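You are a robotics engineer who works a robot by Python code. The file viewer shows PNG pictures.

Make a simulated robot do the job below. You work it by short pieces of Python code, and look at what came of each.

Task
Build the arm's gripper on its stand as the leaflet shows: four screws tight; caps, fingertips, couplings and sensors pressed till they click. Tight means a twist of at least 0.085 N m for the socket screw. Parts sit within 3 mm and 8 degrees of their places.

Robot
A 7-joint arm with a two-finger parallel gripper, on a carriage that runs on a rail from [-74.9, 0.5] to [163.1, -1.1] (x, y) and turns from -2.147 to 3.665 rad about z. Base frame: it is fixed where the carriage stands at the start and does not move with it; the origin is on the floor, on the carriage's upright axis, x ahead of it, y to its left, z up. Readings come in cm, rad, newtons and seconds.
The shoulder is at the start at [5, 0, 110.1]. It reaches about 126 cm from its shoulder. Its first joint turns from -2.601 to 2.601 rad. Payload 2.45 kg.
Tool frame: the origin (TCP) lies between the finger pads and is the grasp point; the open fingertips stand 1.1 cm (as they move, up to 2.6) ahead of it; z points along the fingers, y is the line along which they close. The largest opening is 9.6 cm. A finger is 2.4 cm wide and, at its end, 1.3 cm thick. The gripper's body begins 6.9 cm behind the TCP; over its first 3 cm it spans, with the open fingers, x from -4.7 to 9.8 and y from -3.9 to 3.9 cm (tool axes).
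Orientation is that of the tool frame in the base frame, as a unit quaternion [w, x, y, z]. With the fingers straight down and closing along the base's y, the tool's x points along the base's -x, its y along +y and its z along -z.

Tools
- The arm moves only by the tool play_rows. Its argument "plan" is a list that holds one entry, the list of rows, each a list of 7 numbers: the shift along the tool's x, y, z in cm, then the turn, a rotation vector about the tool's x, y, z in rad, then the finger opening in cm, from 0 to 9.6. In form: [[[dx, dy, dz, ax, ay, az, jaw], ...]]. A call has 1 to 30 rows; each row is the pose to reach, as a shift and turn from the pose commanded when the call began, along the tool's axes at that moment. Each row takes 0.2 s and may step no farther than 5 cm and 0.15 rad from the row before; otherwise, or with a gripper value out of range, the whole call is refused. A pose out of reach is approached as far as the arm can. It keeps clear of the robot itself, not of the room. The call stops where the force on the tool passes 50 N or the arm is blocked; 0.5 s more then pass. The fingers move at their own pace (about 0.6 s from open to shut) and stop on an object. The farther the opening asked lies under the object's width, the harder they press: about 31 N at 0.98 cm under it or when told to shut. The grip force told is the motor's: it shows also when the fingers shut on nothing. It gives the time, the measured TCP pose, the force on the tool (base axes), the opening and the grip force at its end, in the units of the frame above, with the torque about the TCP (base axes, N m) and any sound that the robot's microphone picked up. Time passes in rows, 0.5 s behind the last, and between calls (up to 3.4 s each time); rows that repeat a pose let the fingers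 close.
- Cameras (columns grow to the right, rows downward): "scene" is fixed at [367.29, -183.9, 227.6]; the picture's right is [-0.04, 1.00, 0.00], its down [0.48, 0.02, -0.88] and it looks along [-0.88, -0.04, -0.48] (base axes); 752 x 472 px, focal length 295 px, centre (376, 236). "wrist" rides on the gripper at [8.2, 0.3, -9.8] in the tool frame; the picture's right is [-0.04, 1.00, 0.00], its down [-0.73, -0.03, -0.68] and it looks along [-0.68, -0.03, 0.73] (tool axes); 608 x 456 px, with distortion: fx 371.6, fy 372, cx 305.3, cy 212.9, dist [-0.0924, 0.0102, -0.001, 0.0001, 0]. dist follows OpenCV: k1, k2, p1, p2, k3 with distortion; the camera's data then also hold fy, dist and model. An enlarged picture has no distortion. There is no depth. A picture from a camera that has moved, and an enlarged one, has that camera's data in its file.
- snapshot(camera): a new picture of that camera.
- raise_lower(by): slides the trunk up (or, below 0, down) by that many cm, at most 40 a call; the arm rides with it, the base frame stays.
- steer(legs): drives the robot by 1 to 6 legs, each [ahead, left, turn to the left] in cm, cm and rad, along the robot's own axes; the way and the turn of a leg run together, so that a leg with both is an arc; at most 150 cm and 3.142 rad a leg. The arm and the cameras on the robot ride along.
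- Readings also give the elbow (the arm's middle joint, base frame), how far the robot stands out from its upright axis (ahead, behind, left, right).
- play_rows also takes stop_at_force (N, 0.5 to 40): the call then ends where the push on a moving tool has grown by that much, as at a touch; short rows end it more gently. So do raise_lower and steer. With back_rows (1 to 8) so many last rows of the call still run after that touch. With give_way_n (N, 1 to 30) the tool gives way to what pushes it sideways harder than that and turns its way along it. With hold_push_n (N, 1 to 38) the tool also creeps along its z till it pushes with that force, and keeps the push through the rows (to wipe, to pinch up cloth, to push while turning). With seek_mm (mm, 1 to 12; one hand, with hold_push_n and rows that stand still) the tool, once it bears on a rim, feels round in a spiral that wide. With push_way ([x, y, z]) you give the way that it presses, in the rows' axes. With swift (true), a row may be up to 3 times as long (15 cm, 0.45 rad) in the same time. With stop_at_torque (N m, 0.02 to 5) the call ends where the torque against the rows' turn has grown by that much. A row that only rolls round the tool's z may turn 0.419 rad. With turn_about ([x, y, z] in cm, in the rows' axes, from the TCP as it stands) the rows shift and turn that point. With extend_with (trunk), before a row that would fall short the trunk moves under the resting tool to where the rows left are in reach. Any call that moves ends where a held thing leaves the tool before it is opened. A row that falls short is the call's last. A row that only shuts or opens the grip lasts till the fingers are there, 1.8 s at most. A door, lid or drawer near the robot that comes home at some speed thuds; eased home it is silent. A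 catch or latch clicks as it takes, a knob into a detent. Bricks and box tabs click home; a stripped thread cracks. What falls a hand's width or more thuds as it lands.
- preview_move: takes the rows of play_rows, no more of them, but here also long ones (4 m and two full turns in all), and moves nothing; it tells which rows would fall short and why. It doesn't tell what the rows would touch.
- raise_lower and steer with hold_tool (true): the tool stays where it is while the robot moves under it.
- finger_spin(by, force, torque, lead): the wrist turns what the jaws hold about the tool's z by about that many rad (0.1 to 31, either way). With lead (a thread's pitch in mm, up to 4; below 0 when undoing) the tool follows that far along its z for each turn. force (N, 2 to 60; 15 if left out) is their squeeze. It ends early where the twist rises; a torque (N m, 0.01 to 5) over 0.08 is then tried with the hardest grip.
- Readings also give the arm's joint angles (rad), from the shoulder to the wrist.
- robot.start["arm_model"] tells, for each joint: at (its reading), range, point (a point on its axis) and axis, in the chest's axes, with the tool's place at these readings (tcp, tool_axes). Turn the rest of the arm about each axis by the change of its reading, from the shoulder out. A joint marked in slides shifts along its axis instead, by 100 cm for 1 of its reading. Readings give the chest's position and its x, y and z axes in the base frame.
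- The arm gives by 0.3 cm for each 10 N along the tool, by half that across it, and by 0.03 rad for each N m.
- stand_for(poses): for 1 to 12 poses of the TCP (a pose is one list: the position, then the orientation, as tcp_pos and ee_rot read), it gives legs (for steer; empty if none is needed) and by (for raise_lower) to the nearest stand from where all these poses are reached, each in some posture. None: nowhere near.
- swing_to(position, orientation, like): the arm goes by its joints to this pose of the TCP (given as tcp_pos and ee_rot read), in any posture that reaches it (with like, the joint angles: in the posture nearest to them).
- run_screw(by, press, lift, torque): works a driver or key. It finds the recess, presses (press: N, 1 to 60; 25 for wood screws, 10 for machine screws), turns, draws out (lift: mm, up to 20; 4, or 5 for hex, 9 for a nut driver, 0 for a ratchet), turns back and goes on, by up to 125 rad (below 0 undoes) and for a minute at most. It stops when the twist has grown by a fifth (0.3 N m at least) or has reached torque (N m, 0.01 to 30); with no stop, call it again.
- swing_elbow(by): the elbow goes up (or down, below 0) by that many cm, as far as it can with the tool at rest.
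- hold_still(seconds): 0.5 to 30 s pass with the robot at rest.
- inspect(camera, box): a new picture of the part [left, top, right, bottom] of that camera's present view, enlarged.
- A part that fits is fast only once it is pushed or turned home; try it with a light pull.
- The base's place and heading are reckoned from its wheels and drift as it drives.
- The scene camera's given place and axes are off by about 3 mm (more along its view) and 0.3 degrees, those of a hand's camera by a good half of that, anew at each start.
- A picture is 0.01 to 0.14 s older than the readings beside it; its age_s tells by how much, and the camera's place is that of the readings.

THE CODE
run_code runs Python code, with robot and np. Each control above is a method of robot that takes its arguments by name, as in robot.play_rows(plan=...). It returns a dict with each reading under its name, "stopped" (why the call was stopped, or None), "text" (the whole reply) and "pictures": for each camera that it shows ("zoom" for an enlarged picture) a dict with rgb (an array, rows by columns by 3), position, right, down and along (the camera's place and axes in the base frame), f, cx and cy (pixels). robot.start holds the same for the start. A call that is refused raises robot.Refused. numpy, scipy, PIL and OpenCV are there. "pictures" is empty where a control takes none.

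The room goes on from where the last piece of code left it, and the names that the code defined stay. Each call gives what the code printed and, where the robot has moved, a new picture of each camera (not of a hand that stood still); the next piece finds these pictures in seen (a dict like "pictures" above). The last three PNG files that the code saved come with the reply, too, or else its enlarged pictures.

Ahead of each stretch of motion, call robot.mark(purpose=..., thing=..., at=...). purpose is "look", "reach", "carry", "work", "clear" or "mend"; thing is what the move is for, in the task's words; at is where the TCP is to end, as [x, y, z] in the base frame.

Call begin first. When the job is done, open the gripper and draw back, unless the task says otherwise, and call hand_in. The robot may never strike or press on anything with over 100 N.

Request:
begin()

```text
The code runs in /workdir/runs/start0.
time_s: 0.0
tcp_pos: [74.64, -23.74, 105.5]
ee_rot: [0.0, 0.0, 1.0, 0.001]
force: [0.4, 0.1, -0.5]
wrist_torque: [-0.02, 0.0, 0.02]
gripper_width: 9.59
grip_force: 0.1
joint angles: [0.328, 1.798, 0.201, 0.094, 0.0, -1.798, -0.328]
elbow: [65.38, -20.68, 124.76]
trunk travel left (down, up): [-60.6, 10.4]
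robot x, y, heading: [-0.34, 0.18, 0.001]
stands out: [184.2, 95.9, 30.0, 30.7]
chest position: [-0.04, -0.0, 110.08]
chest axes: [[1.0, 0.0, 0.0], [0.0, 1.0, 0.0], [0.0, 0.0, 1.0]]
at 0 s; pictures: scene, wrist
```

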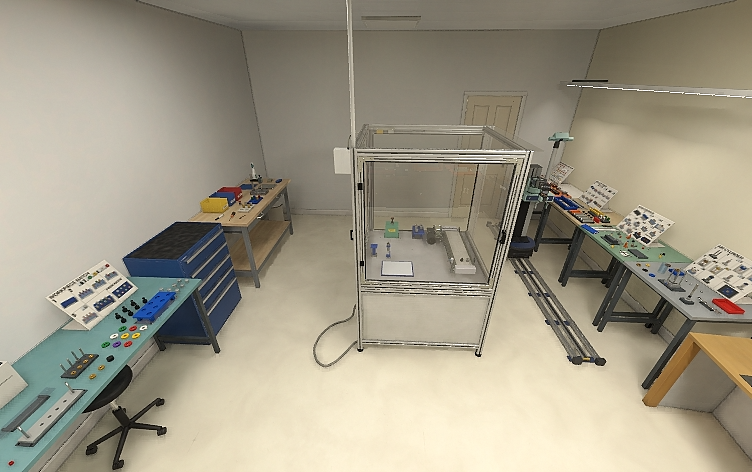

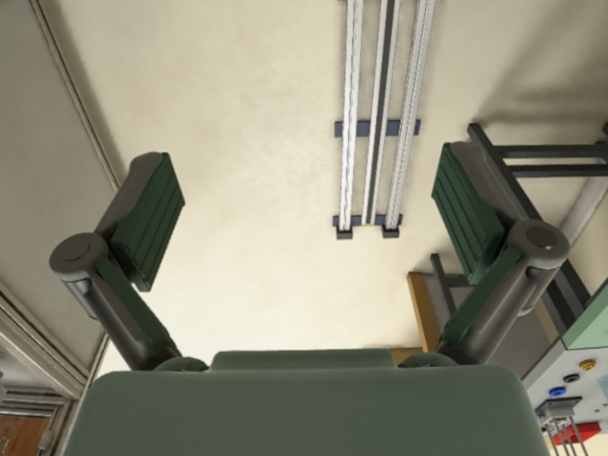

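```python
print(robot.start.keys())
for k,v in robot.start.items():
    if k not in ('pictures',): print(k, v)
from PIL import Image
def save(p,name):
    Image.fromarray(p['rgb'] if isinstance(p,dict) else p).save(name)
r=robot.inspect(camera='scene',box=[500,110,752,340])
print(r.keys(), r['pictures'].keys())
save(r['pictures']['zoom'],'a.png')
print({k:v for k,v in r['pictures']['zoom'].items() if k!='rgb'}, r['pictures']['zoom']['rgb'].shape)
```

```text
dict_keys(['stopped', 'text', 'time_s', 'tcp_pos', 'ee_rot', 'force', 'wrist_torque', 'gripper_width', 'grip_force', 'joint angles', 'elbow', 'trunk travel left (down, up)', 'robot x, y, heading', 'stands out', 'chest position', 'chest axes', 'pictures', 'arm_model'])
stopped None
text time_s: 0.0
tcp_pos: [74.64, -23.74, 105.5]
ee_rot: [0.0, 0.0, 1.0, 0.001]
force: [0.4, 0.1, -0.5]
wrist_torque: [-0.02, 0.0, 0.02]
gripper_width: 9.59
grip_force: 0.1
joint angles: [0.328, 1.798, 0.201, 0.094, 0.0, -1.798, -0.328]
elbow: [65.38, -20.68, 124.76]
trunk travel left (down, up): [-60.6, 10.4]
robot x, y, heading: [-0.34, 0.18, 0.001]
stands out: [184.2, 95.9, 30.0, 30.7]
chest position: [-0.04, -0.0, 110.08]
chest axes: [[1.0, 0.0, 0.0], [0.0, 1.0, 0.0], [0.0, 0.0, 1.0]]
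time_s 0.0
tcp_pos [74.64, -23.74, 105.5]
ee_rot [0.0, 0.0, 1.0, 0.001]
force [0.4, 0.1, -0.5]
wrist_torque [-0.02, 0.0, 0.02]
gripper_width 9.59
grip_force 0.1
joint angles [0.328, 1.798, 0.201, 0.094, 0.0, -1.798, -0.328]
elbow [65.38, -20.68, 124.76]
trunk travel left (down, up) [-60.6, 10.4]
robot x, y, heading [-0.34, 0.18, 0.001]
stands out [184.2, 95.9, 30.0, 30.7]
chest position [-0.04, -0.0, 110.08]
chest axes [[1.0, 0.0, 0.0], [0.0, 1.0, 0.0], [0.0, 0.0, 1.0]]
arm_model {'at': [0.32847, 1.79821, 0.20124, 0.0939, -0.00017, -1.79821, -0.32847], 'range': [[-2.56563, 2.56563], [0.66323, 2.40855], [0.0, 0.29671], [0.0, 0.29671], [-2.86234, 2.86234], [-2.00713, 2.00713], [-3.00197, 3.00197]], 'point': [[5.0, 0.0, -13.0], [5.0, 0.0, 0.0], [54.91, -17.01, 12.2], [65.42, -20.59, 14.77], [65.42, -20.59, 14.77], [74.64, -23.73, 17.02], [74.64, -23.73, 10.52]], 'axis': [[0.0, 0.0, -1.0], [-0.3226, -0.9465, 0.0], [0.9222, -0.3143, 0.2254], [0.9222, -0.3143, 0.2254], [0.9222, -0.3143, 0.2254], [-0.3226, -0.9465, 0.0001], [-0.0001, -0.0001, -1.0]], 'slides': [False, False, True, True, False, False, False], 'tcp': [74.64, -23.74, -4.64], 'tool_axes': [[-1.0, 0.0, 0.0001], [0.0, 1.0, -0.0001], [-0.0001, -0.0001, -1.0]]}
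dict_keys(['stopped', 'text', '2.05 times; it has an f, cx and cy of its own', 'pictures']) dict_keys(['zoom'])
{'position': array([ 367.29, -183.9 ,  227.6 ]), 'right': array([-0.0425,  0.9991,  0.    ]), 'down': array([ 0.4779,  0.0203, -0.8782]), 'along': array([-0.8774, -0.0373, -0.4784]), 'f': 605.5, 'cx': -19.6, 'cy': 258.6, 'age_s': 0.076} (472, 752, 3)
at 0 s; pictures: a.png
```

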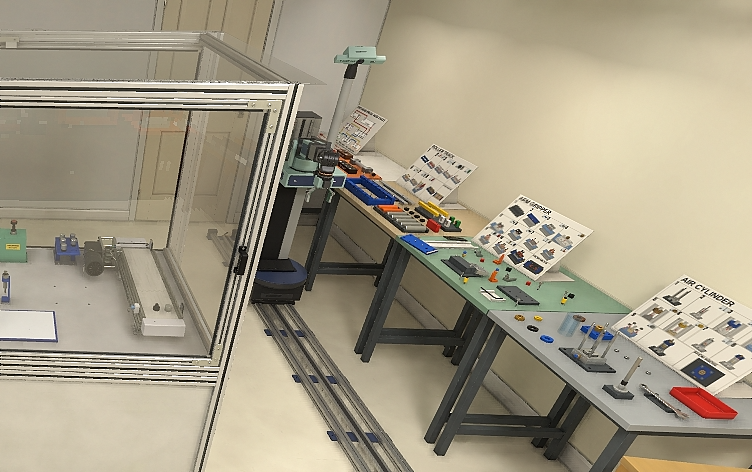

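```python
r=robot.inspect(camera='scene',box=[612,198,680,250]); save(r['pictures']['zoom'],'a.png')
r=robot.inspect(camera='scene',box=[582,218,682,275]); save(r['pictures']['zoom'],'b.png'); print({k:v for k,v in r['pictures']['zoom'].items() if k!='rgb'})
zb=r['pictures']['zoom']
```

```text
{'position': array([ 367.29, -183.9 ,  227.6 ]), 'right': array([-0.0425,  0.9991,  0.    ]), 'down': array([ 0.4779,  0.0203, -0.8782]), 'along': array([-0.8774, -0.0373, -0.4784]), 'f': 2218.9, 'cx': -1549.1, 'cy': 157.0, 'age_s': 0.076}
at 0 s; pictures: a.png, b.png
```

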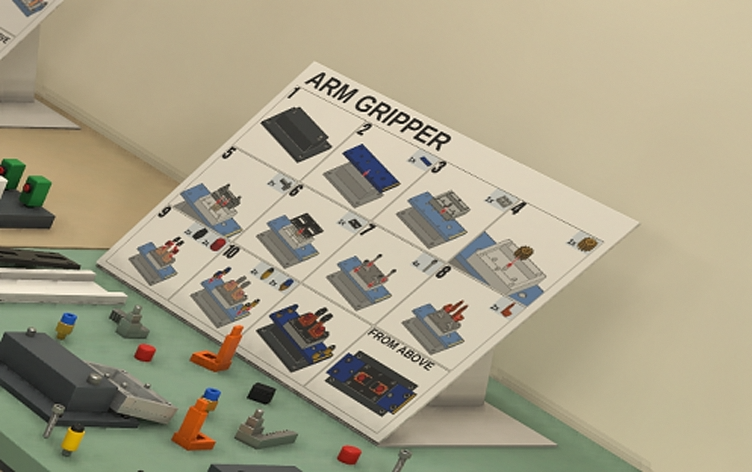

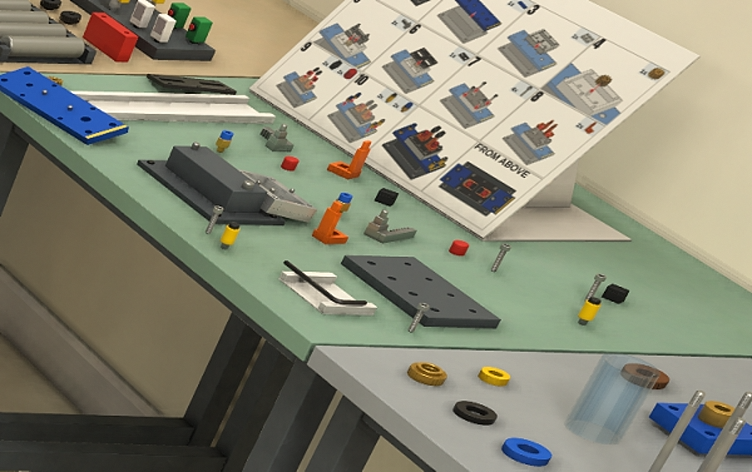

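```python
import cv2
from scipy.spatial.transform import Rotation as Rot
def ray(p,u,v):
    if 'dist' in p and p['dist'] is not None:
        K=np.array([[p['f'],0,p['cx']],[0,p.get('fy',p['f']),p['cy']],[0,0,1.]])
        x,y=cv2.undistortPoints(np.array([[[u,v]]],float),K,np.array(p['dist'],float))[0,0]
    else:
        x=(u-p['cx'])/p['f']; y=(v-p['cy'])/p.get('fy',p['f'])
    d=np.array(p['along'])+x*np.array(p['right'])+y*np.array(p['down'])
    return np.array(p['position'],float),d/np.linalg.norm(d)
def hit(p,u,v,z):
    o,d=ray(p,u,v); return o+d*(z-o[2])/d[2]
def proj(p,X):
    X=np.array(X,float)-np.array(p['position'])
    x=X@np.array(p['right']); y=X@np.array(p['down']); z=X@np.array(p['along'])
    x=x/z;y=y/z
    if 'dist' in p and p['dist'] is not None:
        k1,k2,p1,p2,k3=p['dist']; r2=x*x+y*y; s=1+k1*r2+k2*r2*r2+k3*r2**3
        x,y=x*s+2*p1*x*y+p2*(r2+2*x*x), y*s+p1*(r2+2*y*y)+2*p2*x*y
    return np.stack([p['f']*x+p['cx'],p.get('fy',p['f'])*y+p['cy']],-1)
np.set_printoptions(precision=2,suppress=True,linewidth=160)
print({k:v for k,v in robot.start['pictures']['wrist'].items() if k!='rgb'})
r=robot.inspect(camera='scene',box=[540,210,720,340]); z=r['pictures']['zoom']; save(z,'a.png'); zc=z
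for zz in (72,75,80):
  print(zz,[hit(zb,*uv,zz) for uv in [(310,347),(752,355),(215,185),(420,292),(65,105),(490,238),(255,92)]])
```

```text
{'position': array([ 66.49, -23.23, 115.2 ]), 'right': array([0.04, 1.  , 0.  ]), 'down': array([ 0.73, -0.03,  0.68]), 'along': array([ 0.68, -0.03, -0.74]), 'f': 371.6, 'cx': 305.3, 'cy': 212.9, 'fy': 372.0, 'dist': array([-0.09,  0.01, -0.  ,  0.  ,  0.  ]), 'model': 'radial', 'age_s': 0.049}
72 [array([122.17,  41.39,  72.  ]), array([121.68,  95.75,  72.  ]), array([79.55, 56.83, 72.  ]), array([108.06,  64.95,  72.  ]), array([54.77, 50.27, 72.  ]), array([93.25, 84.83, 72.  ]), array([49.01, 82.3 , 72.  ])]
75 [array([126.9 ,  37.04,  75.  ]), array([126.42,  90.35,  75.  ]), array([85.1 , 52.19, 75.  ]), array([113.06,  60.15,  75.  ]), array([60.8 , 45.76, 75.  ]), array([98.53, 79.65, 75.  ]), array([55.14, 77.17, 75.  ])]
80 [array([134.77,  29.8 ,  80.  ]), array([134.31,  81.37,  80.  ]), array([94.35, 44.45, 80.  ]), array([121.39,  52.16,  80.  ]), array([70.84, 38.23, 80.  ]), array([107.34,  71.01,  80.  ]), array([65.37, 68.61, 80.  ])]
at 0 s; pictures: a.png
```

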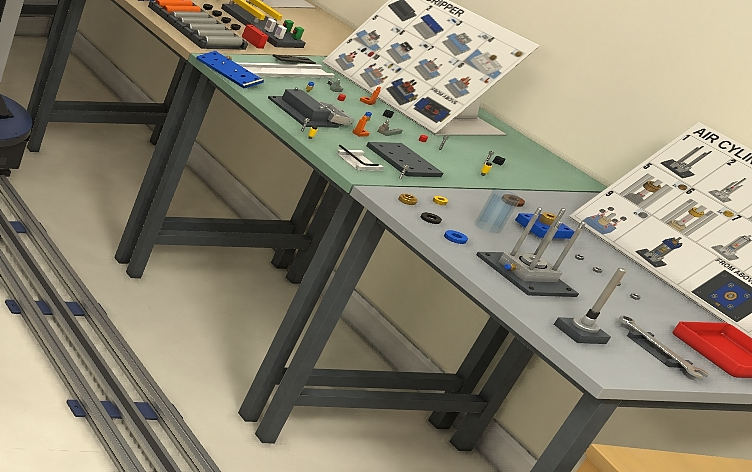

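```python
np.set_printoptions(precision=4,suppress=True,linewidth=160)
print({k:v for k,v in robot.start['pictures']['wrist'].items() if k!='rgb'})
for uv in [(247,421),(266,442),(122,262),(134,277)]: print(hit(zc,*uv,0))
for zz in (70,75,80,85): print(zz,hit(zc,350,187,zz),hit(zc,192,56,zz))
r=robot.inspect(camera='scene',box=[580,220,630,252]); save(r['pictures']['zoom'],'a.png'); z1=r['pictures']['zoom']
r=robot.inspect(camera='scene',box=[600,230,650,262]); save(r['pictures']['zoom'],'b.png'); z2=r['pictures']['zoom']
r=robot.inspect(camera='scene',box=[620,238,670,270]); save(r['pictures']['zoom'],'c.png'); z3=r['pictures']['zoom']
```

```text
{'position': array([ 66.49, -23.23, 115.2 ]), 'right': array([0.0397, 0.9992, 0.0004]), 'down': array([ 0.7346, -0.0295,  0.6778]), 'along': array([ 0.6773, -0.0266, -0.7352]), 'f': 371.6, 'cx': 305.3, 'cy': 212.9, 'fy': 372.0, 'dist': array([-0.0924,  0.0102, -0.001 ,  0.0001,  0.    ]), 'model': 'radial', 'age_s': 0.049}
[134.4914  32.2611   0.    ]
[142.3098  32.7882   0.    ]
[60.8335 33.8139  0.    ]
[69.0853 33.71    0.    ]
70 [119.4656  43.627   70.    ] [41.5207 45.4611 70.    ]
75 [127.3281  36.4085  75.    ] [51.856  38.1845 75.    ]
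80 [135.1905  29.19    80.    ] [62.1913 30.9078 80.    ]
85 [143.053   21.9715  85.    ] [72.5267 23.6311 85.    ]
at 0 s; pictures: a.png, b.png, c.png
```

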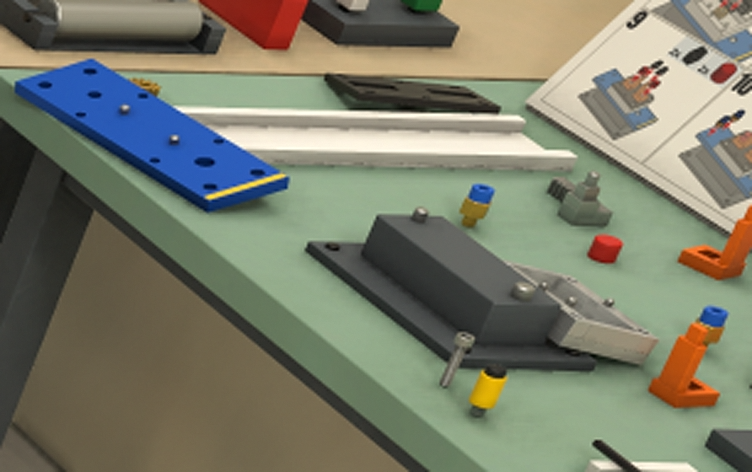

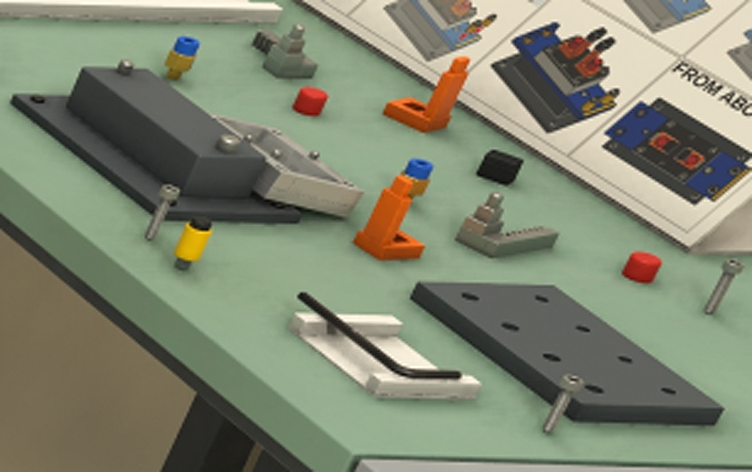

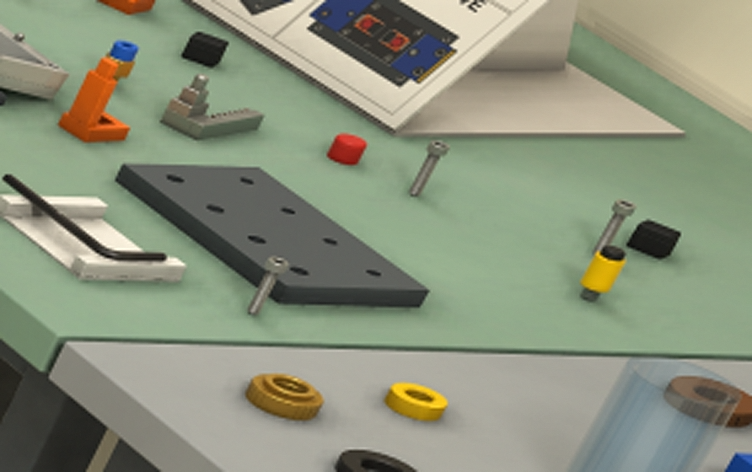

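```python
sc=robot.start['pictures']['scene']
print('cell',hit(sc,358,349,0),hit(sc,479,356,0))
for n,uv in dict(blue=(45,105),gear=(57,80),cover=(190,83),stand=(215,175),housing=(275,195),key=(320,290),screwA=(207,232),sens1=(222,250),screwB=(410,331),screwC=(492,271),screwD=(585,302),sens2=(582,323),blk2=(615,298),leafL=(250,91),leafR=(487,238)).items():
    print(n,hit(zb,*uv,80.5))
AM=robot.start['arm_model']
def quat2R(q): return Rot.from_quat([q[1],q[2],q[3],q[0]]).as_matrix()
def R2quat(R):
    x,y,z,w=Rot.from_matrix(R).as_quat(); return [float(w),float(x),float(y),float(z)]
def Rdown(yaw,tilt=0.):
    # tool x (camera side) points along base direction 'yaw' (deg); tilt>0 swings fingers away from the camera side
    a=np.radians(yaw); x=np.array([np.cos(a),np.sin(a),0]); z=np.array([0,0,-1.]); y=np.cross(z,x)
    R=np.stack([x,y,z],1)
    return R@Rot.from_rotvec([0,-np.radians(tilt),0]).as_matrix()
print(Rdown(180)); print(Rdown(-90,15))
poses=[list(p)+R2quat(Rdown(-90)) for p in [(70,37,84),(94,44,84),(63,42,83),(110,60,83)]]
print(robot.stand_for(poses=poses)['text'])
poses=[list(p)+R2quat(Rdown(-90)) for p in [(70,37,84),(94,44,84),(63,42,83),(128,70,83)]]
print(robot.stand_for(poses=poses)['text'])
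r=robot.inspect(camera='scene',box=[500,125,600,265]); save(r['pictures']['zoom'],'a.png')
```

```text
cell [ 174.017  -209.1743    0.    ] [177.1768 -96.8181   0.    ]
blue [71.9675 34.5869 80.5   ]
gear [63.6001 41.1125 80.5   ]
cover [63.7802 60.1413 80.5   ]
stand [92.4002 45.5049 80.5   ]
housing [97.7514 49.9331 80.5   ]
key [122.2646  39.2304  80.5   ]
screwA [108.2043  34.4271  80.5   ]
sens1 [112.8117  33.3835  80.5   ]
screwB [131.4401  43.6077  80.5   ]
screwC [116.6696  64.1477  80.5   ]
screwD [123.7526  70.0421  80.5   ]
sens2 [128.7111  65.8498  80.5   ]
blk2 [122.6355  74.5042  80.5   ]
leafL [66.0916 67.2434 80.5   ]
leafR [108.2365  69.7586  80.5   ]
[[-1.  0.  0.]
 [ 0.  1.  0.]
 [ 0.  0. -1.]]
[[ 0.     -1.     -0.    ]
 [-0.9659 -0.      0.2588]
 [-0.2588  0.     -0.9659]]
legs: [[36.98, -0.25, 0.0]]
by: 0.0
legs: [[98.16, -0.67, 0.0], [0.0, 0.0, 0.262]]
by: 10.0
at 0 s; pictures: scene, wrist, a.png
```

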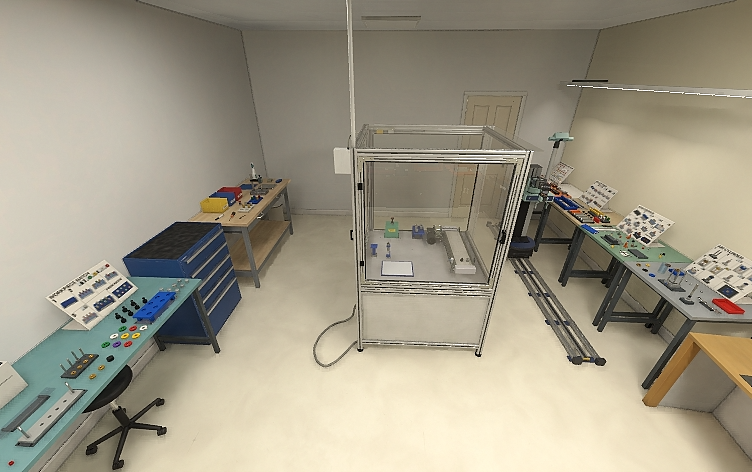

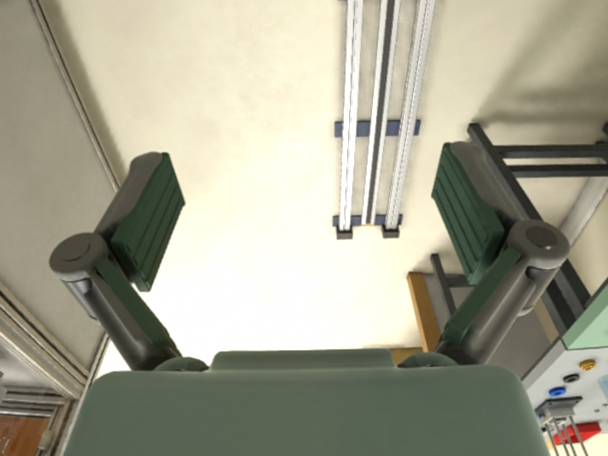

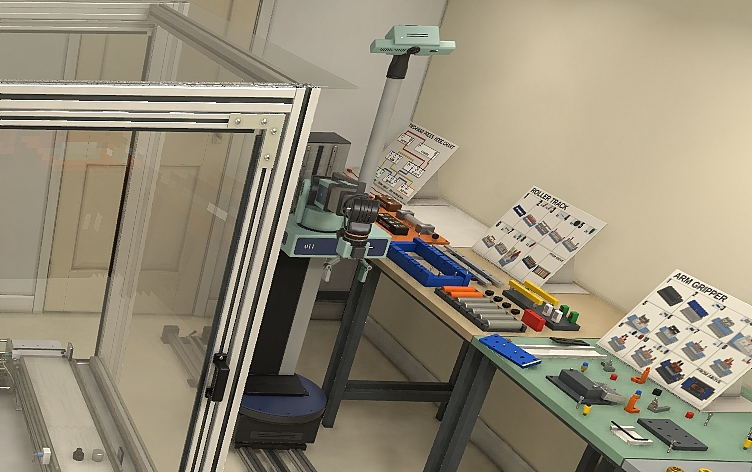

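```python
ST={}
LOG=[]
def upd(r):
    ST['r']=r; ST['p']=np.array(r['tcp_pos'],float); ST['R']=quat2R(r['ee_rot']); ST['w']=r['gripper_width']
    LOG.append({k:v for k,v in r.items() if k!='pictures'})
    return r
def brief(r):
    R=quat2R(r['ee_rot'])
    yaw=np.degrees(np.arctan2(R[1,0],R[0,0]))
    s=f"t={r['time_s']} p={r['tcp_pos']} yaw={yaw:.2f} z={R[:,2]} F={r['force']} T={r['wrist_torque']} w={r['gripper_width']} g={r['grip_force']} stop={r['stopped']}"
    known=('time_s','tcp_pos','ee_rot','force','wrist_torque','gripper_width','grip_force','joint angles','elbow','trunk travel','robot x','stands out','chest')
    extra=[l for l in r['text'].split('\n') if not l.startswith(known)]
    print(s, 'q=',r['joint angles'], extra)
robot.mark(purpose='reach',thing='stand beside the gripper kit',at=[109.6,-24,105.5])
r=upd(robot.steer(legs=[[35,-0.24,0]])); print(r['text'])
Rl=Rdown(-90,15); pl=np.array([88,13,118.])-Rl@np.array([8.2,0.3,-9.8]); print(pl)
def rows_between(p0,R0,p1,R1,jaw,n):
    out=[]; dp=R0.T@(np.array(p1)-p0); rv=Rot.from_matrix(R0.T@R1).as_rotvec()
    for i in range(1,n+1):
        s=i/n; out.append([*(dp*s),*(rv*s),jaw])
    return [[float(x) for x in row] for row in out]
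print(robot.preview_move(plan=[rows_between(ST['p'],ST['R'],pl,Rl,9.6,15)])['text'])
```

```text
time_s: 2.5
tcp_pos: [110.1, -24.44, 105.53]
ee_rot: [0.0, 0.003, 1.0, 0.0]
force: [0.4, -0.1, 0.9]
wrist_torque: [-0.01, 0.02, -0.01]
gripper_width: 9.59
grip_force: 0.0
joint angles: [0.328, 1.798, 0.201, 0.094, 0.0, -1.798, -0.328]
elbow: [100.62, -21.14, 124.95]
trunk travel left (down, up): [-60.6, 10.4]
robot x, y, heading: [35.5, -0.05, -0.004]
stands out: [148.6, 131.4, 30.0, 30.7]
chest position: [35.56, -0.14, 110.05]
chest axes: [[1.0, -0.0068, -0.0001], [0.0068, 1.0, 0.0], [0.0001, 0.0, 1.0]]
[ 88.3     23.457  110.6562]
every row is in reach
at 2 s; pictures: scene, wrist
```

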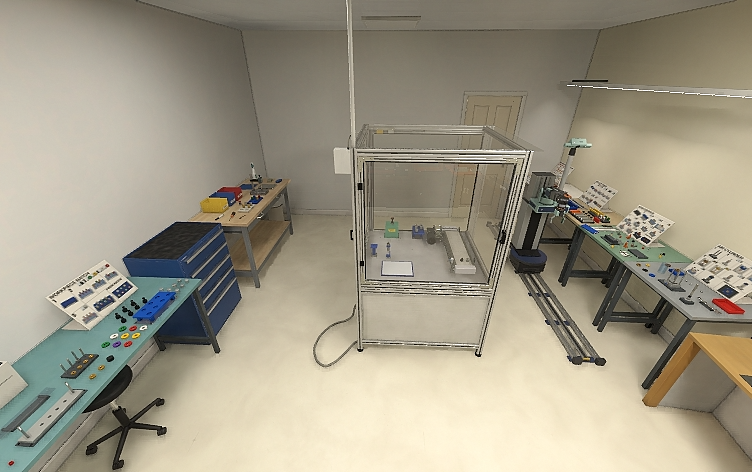

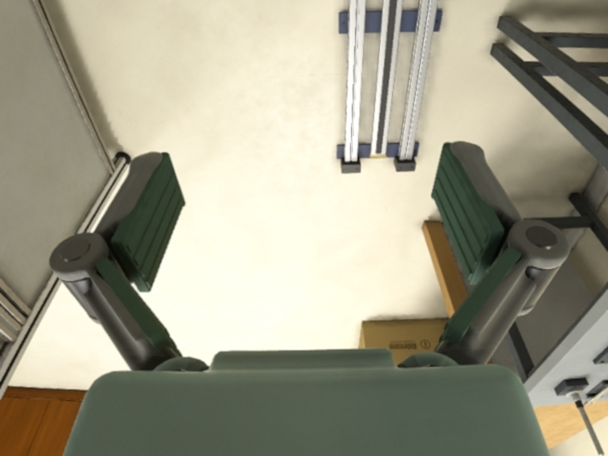

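```python
def ease(n):
    t=np.arange(1,n+1)/n
    return 0.5*t+0.5*(t*t*(3-2*t))
def rows_ease(p0,R0,p1,R1,j0,j1,n):
    out=[]; dp=R0.T@(np.array(p1)-p0); rv=Rot.from_matrix(R0.T@R1).as_rotvec()
    for s in ease(n): out.append([float(x) for x in [*(dp*s),*(rv*s),j0+(j1-j0)*s]])
    return out
robot.mark(purpose='look',thing='leaflet and gripper kit',at=[float(x) for x in pl])
r=upd(robot.play_rows(plan=[rows_ease(ST['p'],ST['R'],pl,Rl,9.6,9.6,16)])); brief(r)
print(r['pictures'].keys())
```

```text
t=6.4 p=[88.26, 23.41, 110.44] yaw=-90.34 z=[-0.0007  0.2594 -0.9658] F=[0.8, -0.7, 0.1] T=[-0.05, 0.04, 0.02] w=9.59 g=0.1 stop=None q= [-0.368, 1.967, 0.091, 0.002, 0.257, -1.864, -1.117] ["joints allow a turn about the tool's z of: [4.014, -1.745]"]
dict_keys([])
at 6 s; pictures: scene, wrist
```

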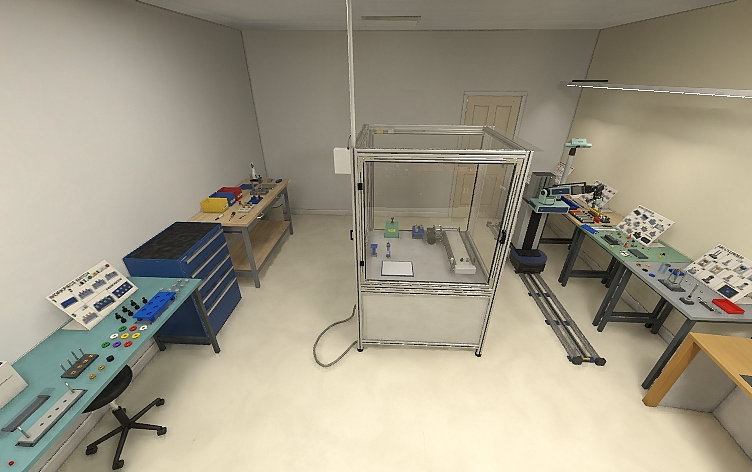

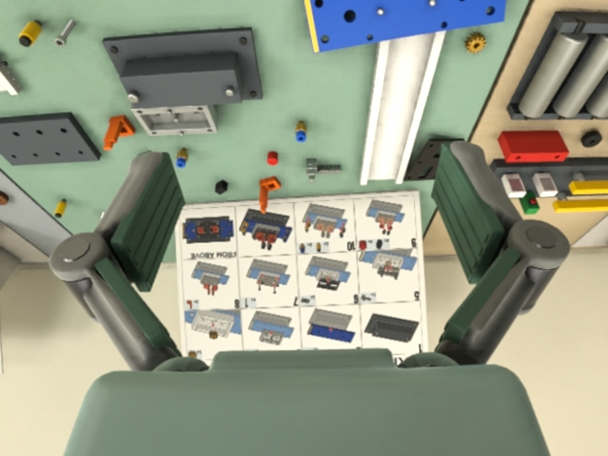

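```python
PICS={}
def zoom(box,name=None,cam='wrist',flip=False,key=None):
    z=robot.inspect(camera=cam,box=[int(b) for b in box])['pictures']['zoom']
    z['tcp']=ST['p'].copy(); z['Rt']=ST['R'].copy()
    if name: save(np.ascontiguousarray(z['rgb'][::-1,::-1]) if flip else z['rgb'],name)
    if key: PICS[key]=z
    return z
PICS['look0']=seen['wrist']
def big(z,name,s=2,flip=True):
    a=z['rgb'][::-1,::-1] if flip else z['rgb']
    save(cv2.resize(np.ascontiguousarray(a),None,fx=s,fy=s,interpolation=cv2.INTER_CUBIC),name)
big(zoom([295,270,430,370]),'a.png')
big(zoom([175,270,310,370]),'b.png')
big(zoom([295,190,430,290]),'c.png')
```

```text
at 6 s; pictures: a.png, b.png, c.png
```

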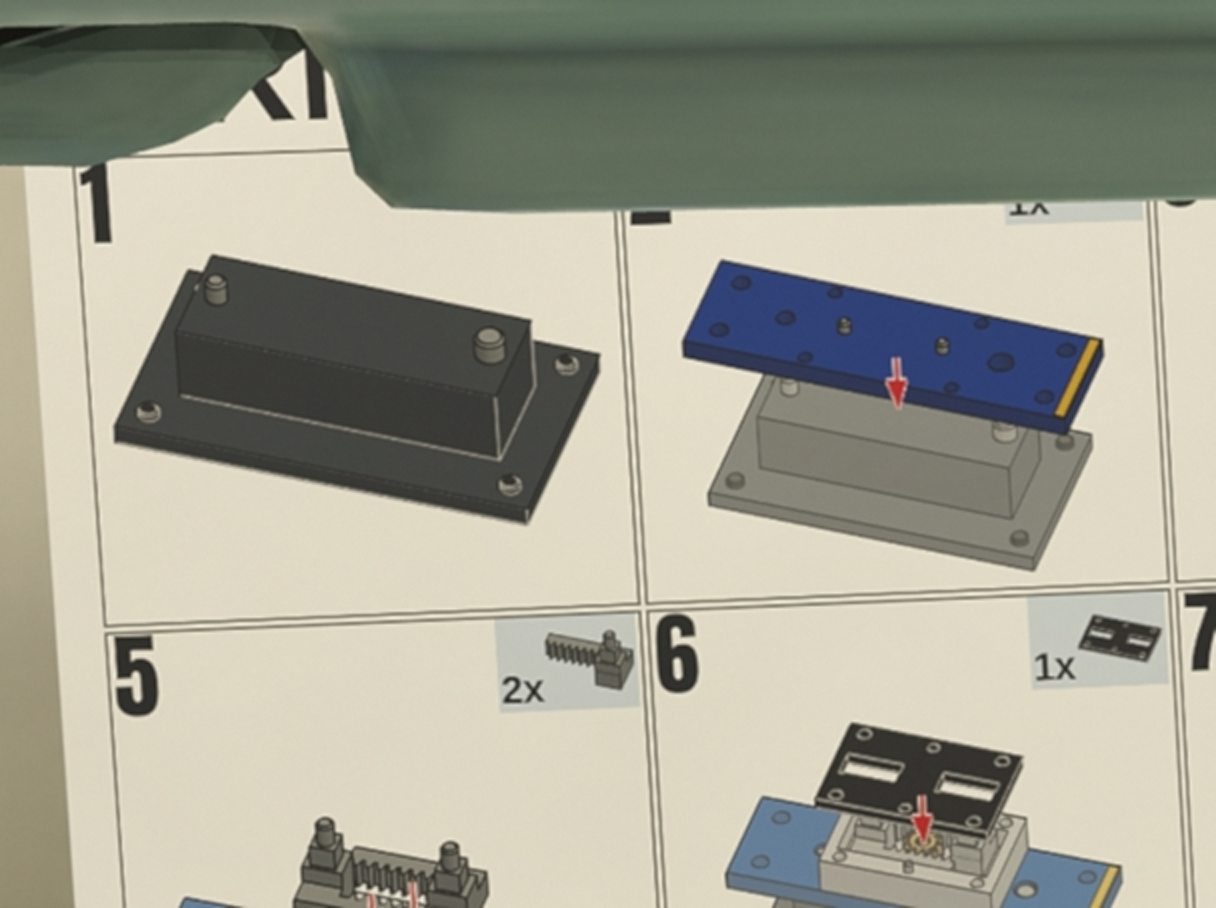

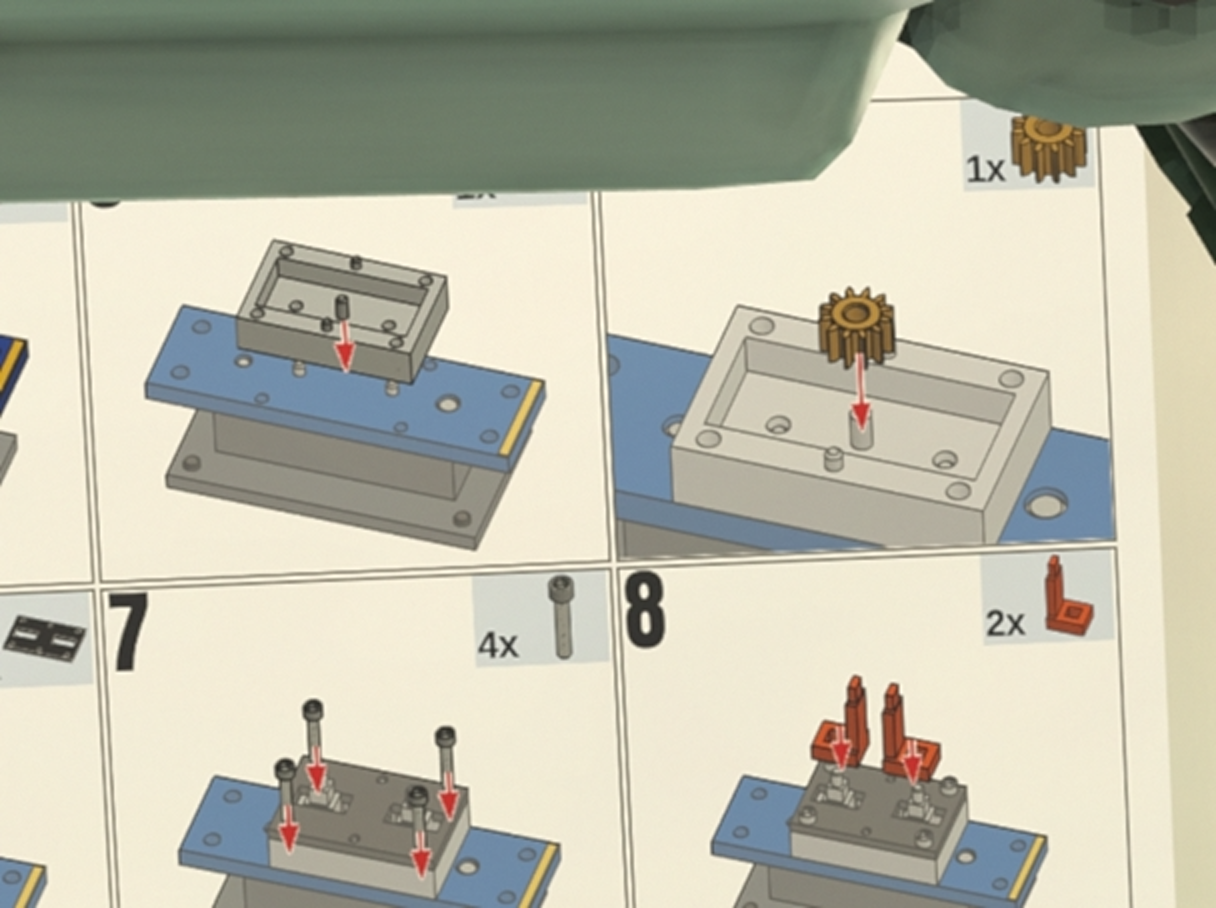

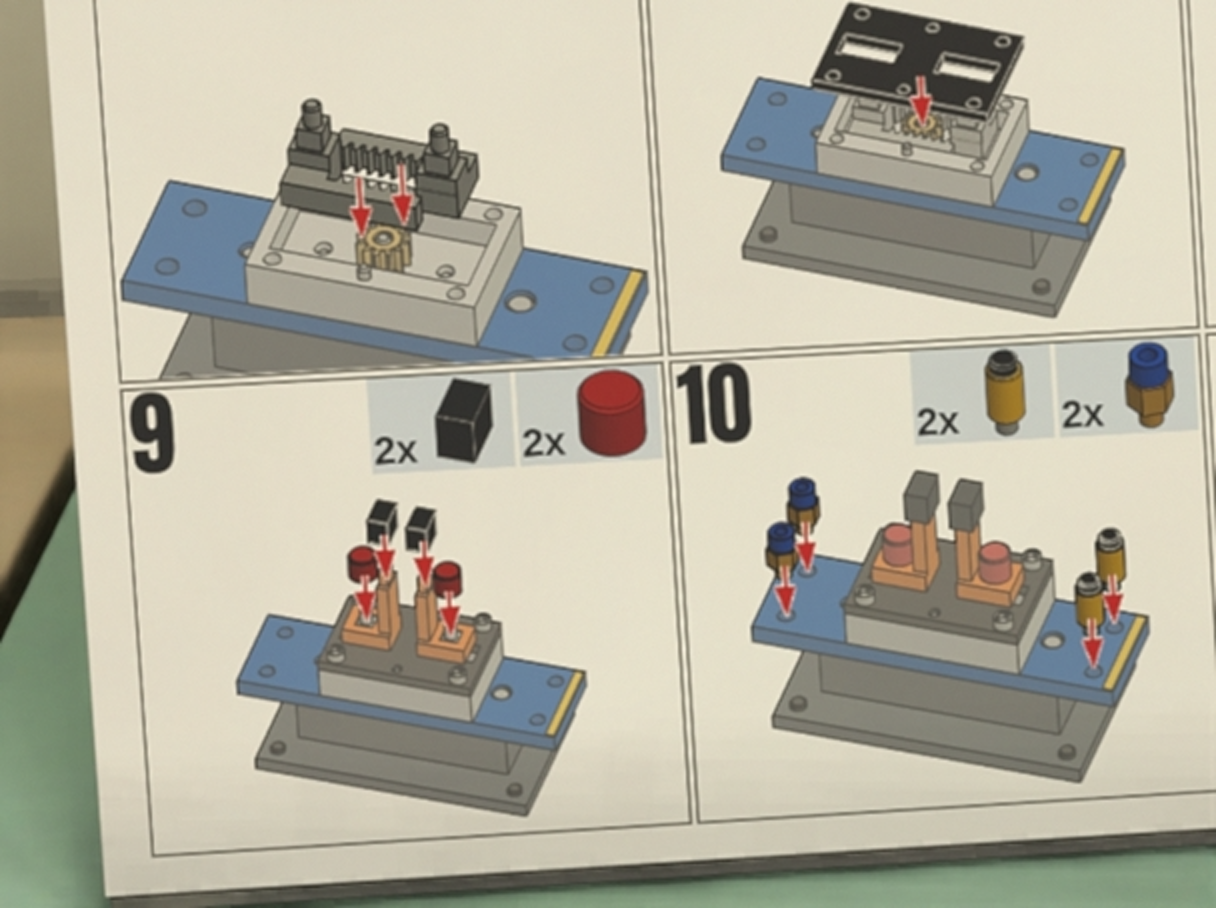

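```python
big(zoom([175,195,300,290]),'a.png')
big(zoom([178,205,240,252]),'b.png')
big(zoom([355,245,425,305]),'c.png')
```

```text
at 6 s; pictures: a.png, b.png, c.png
```

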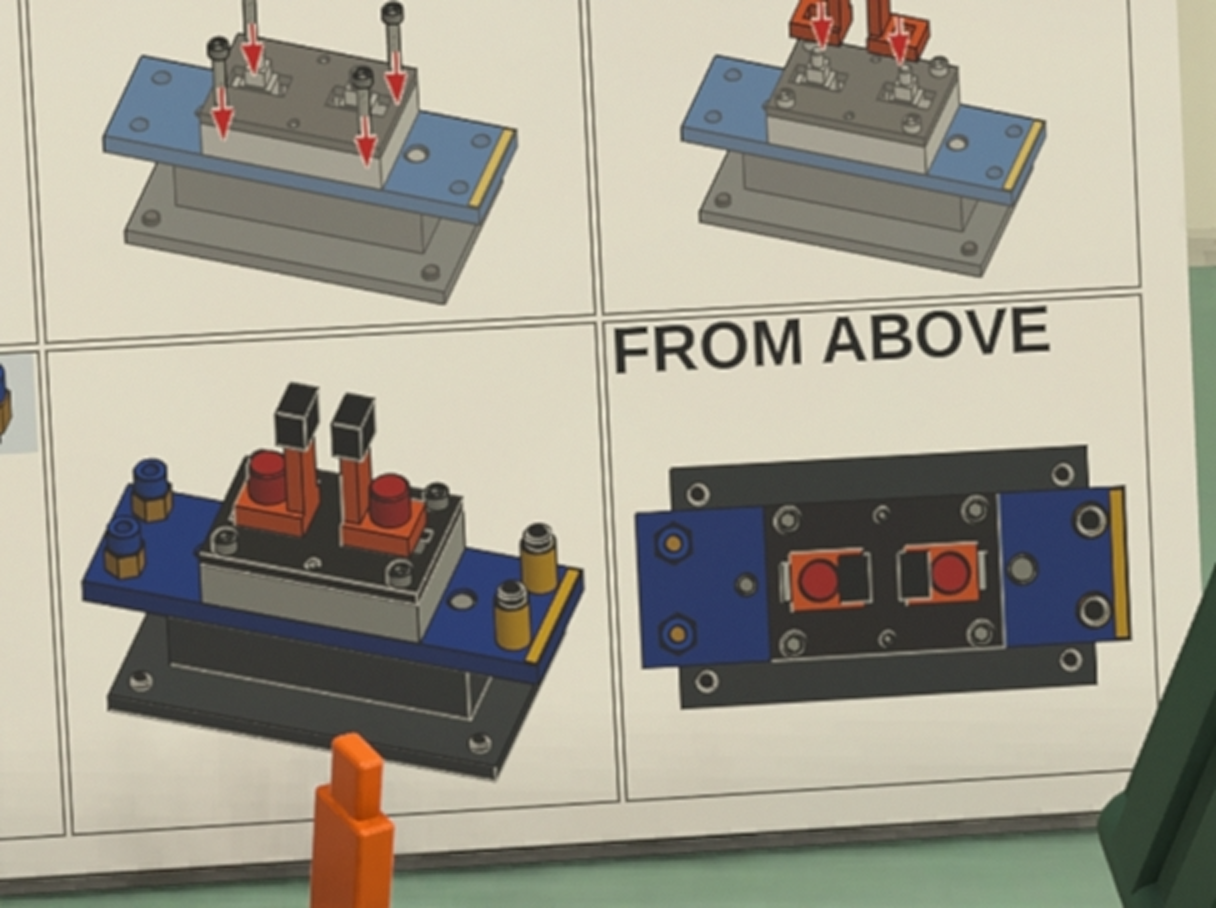

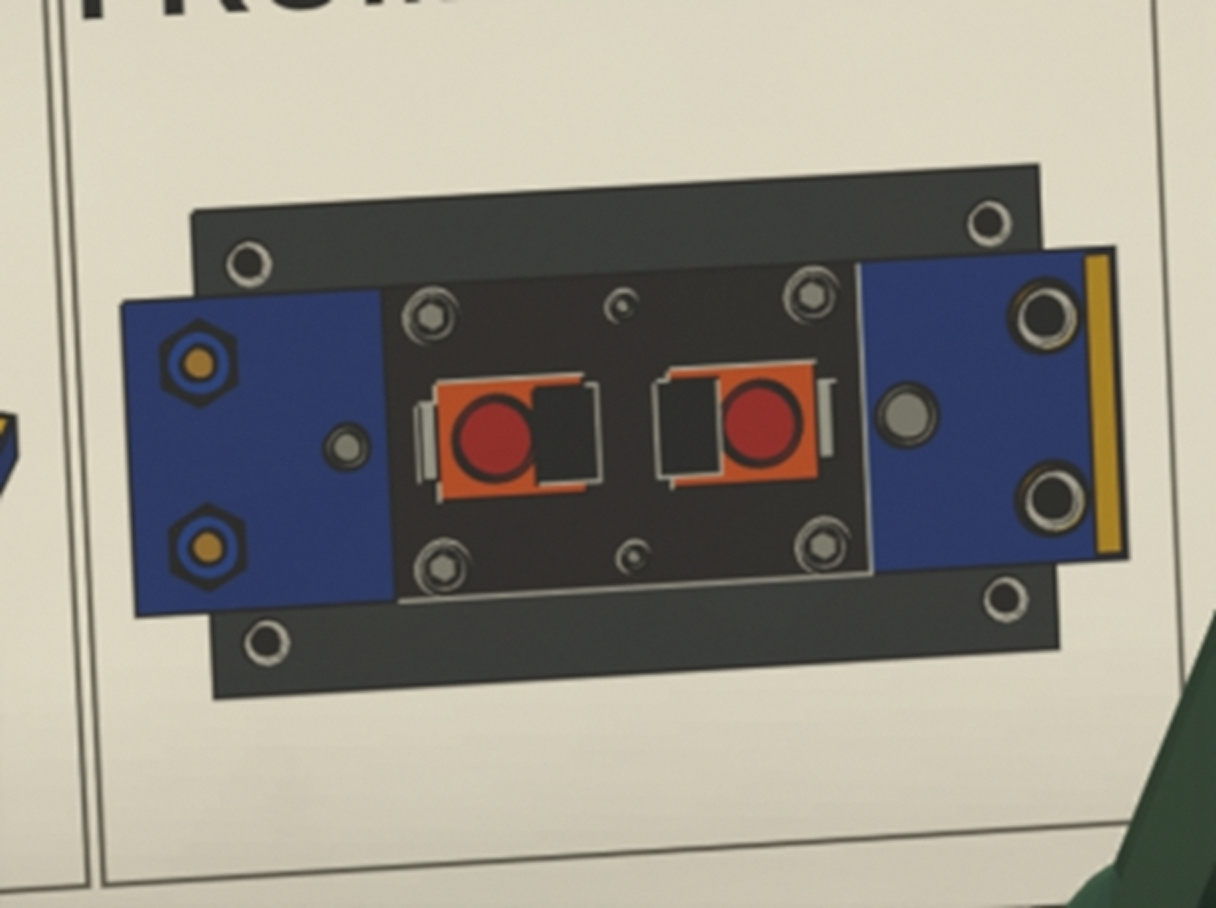

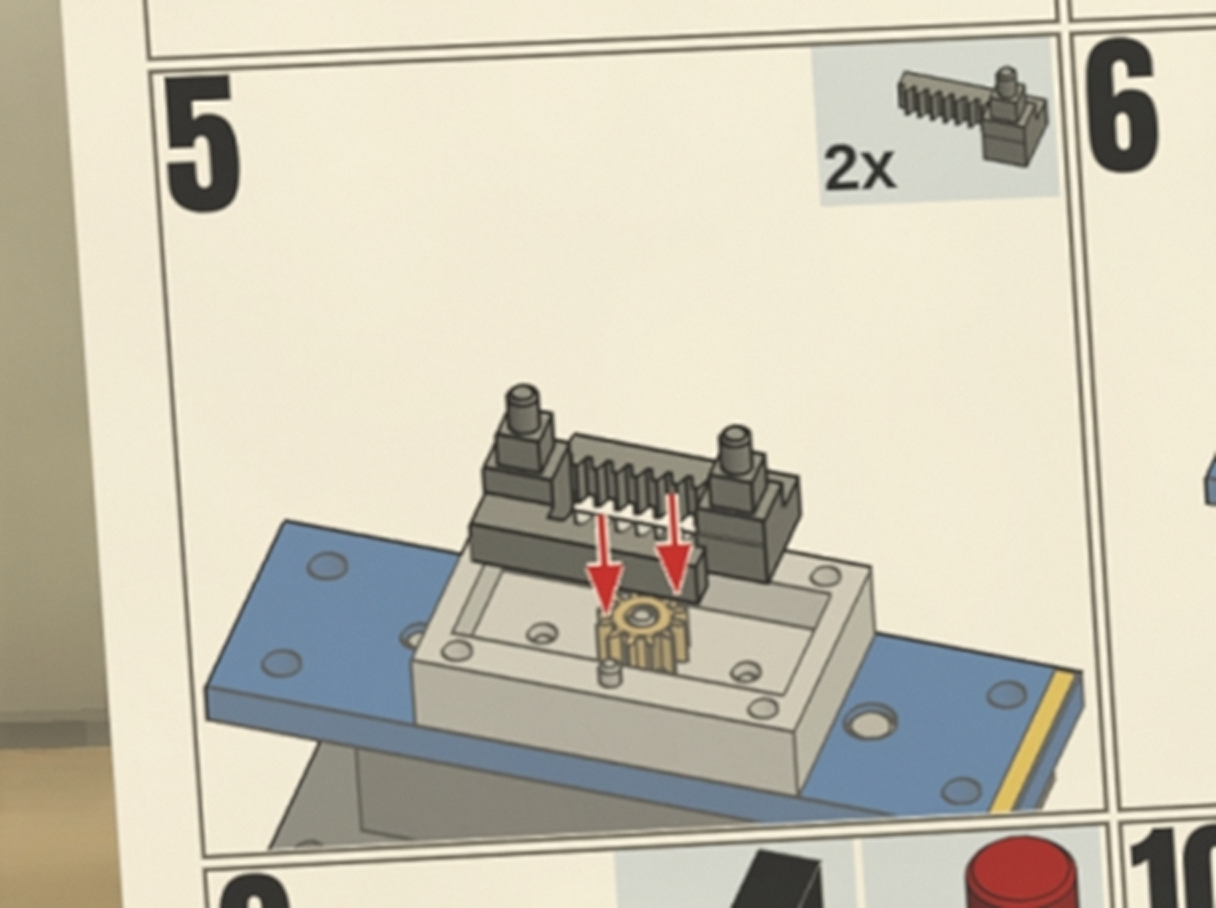

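```python
big(zoom([90,15,275,155],key='L_stand'),'a.png')
big(zoom([295,0,520,170],key='L_blue'),'b.png')
big(zoom([165,110,350,250],key='L_mid'),'c.png')
```

```text
at 6 s; pictures: a.png, b.png, c.png
```

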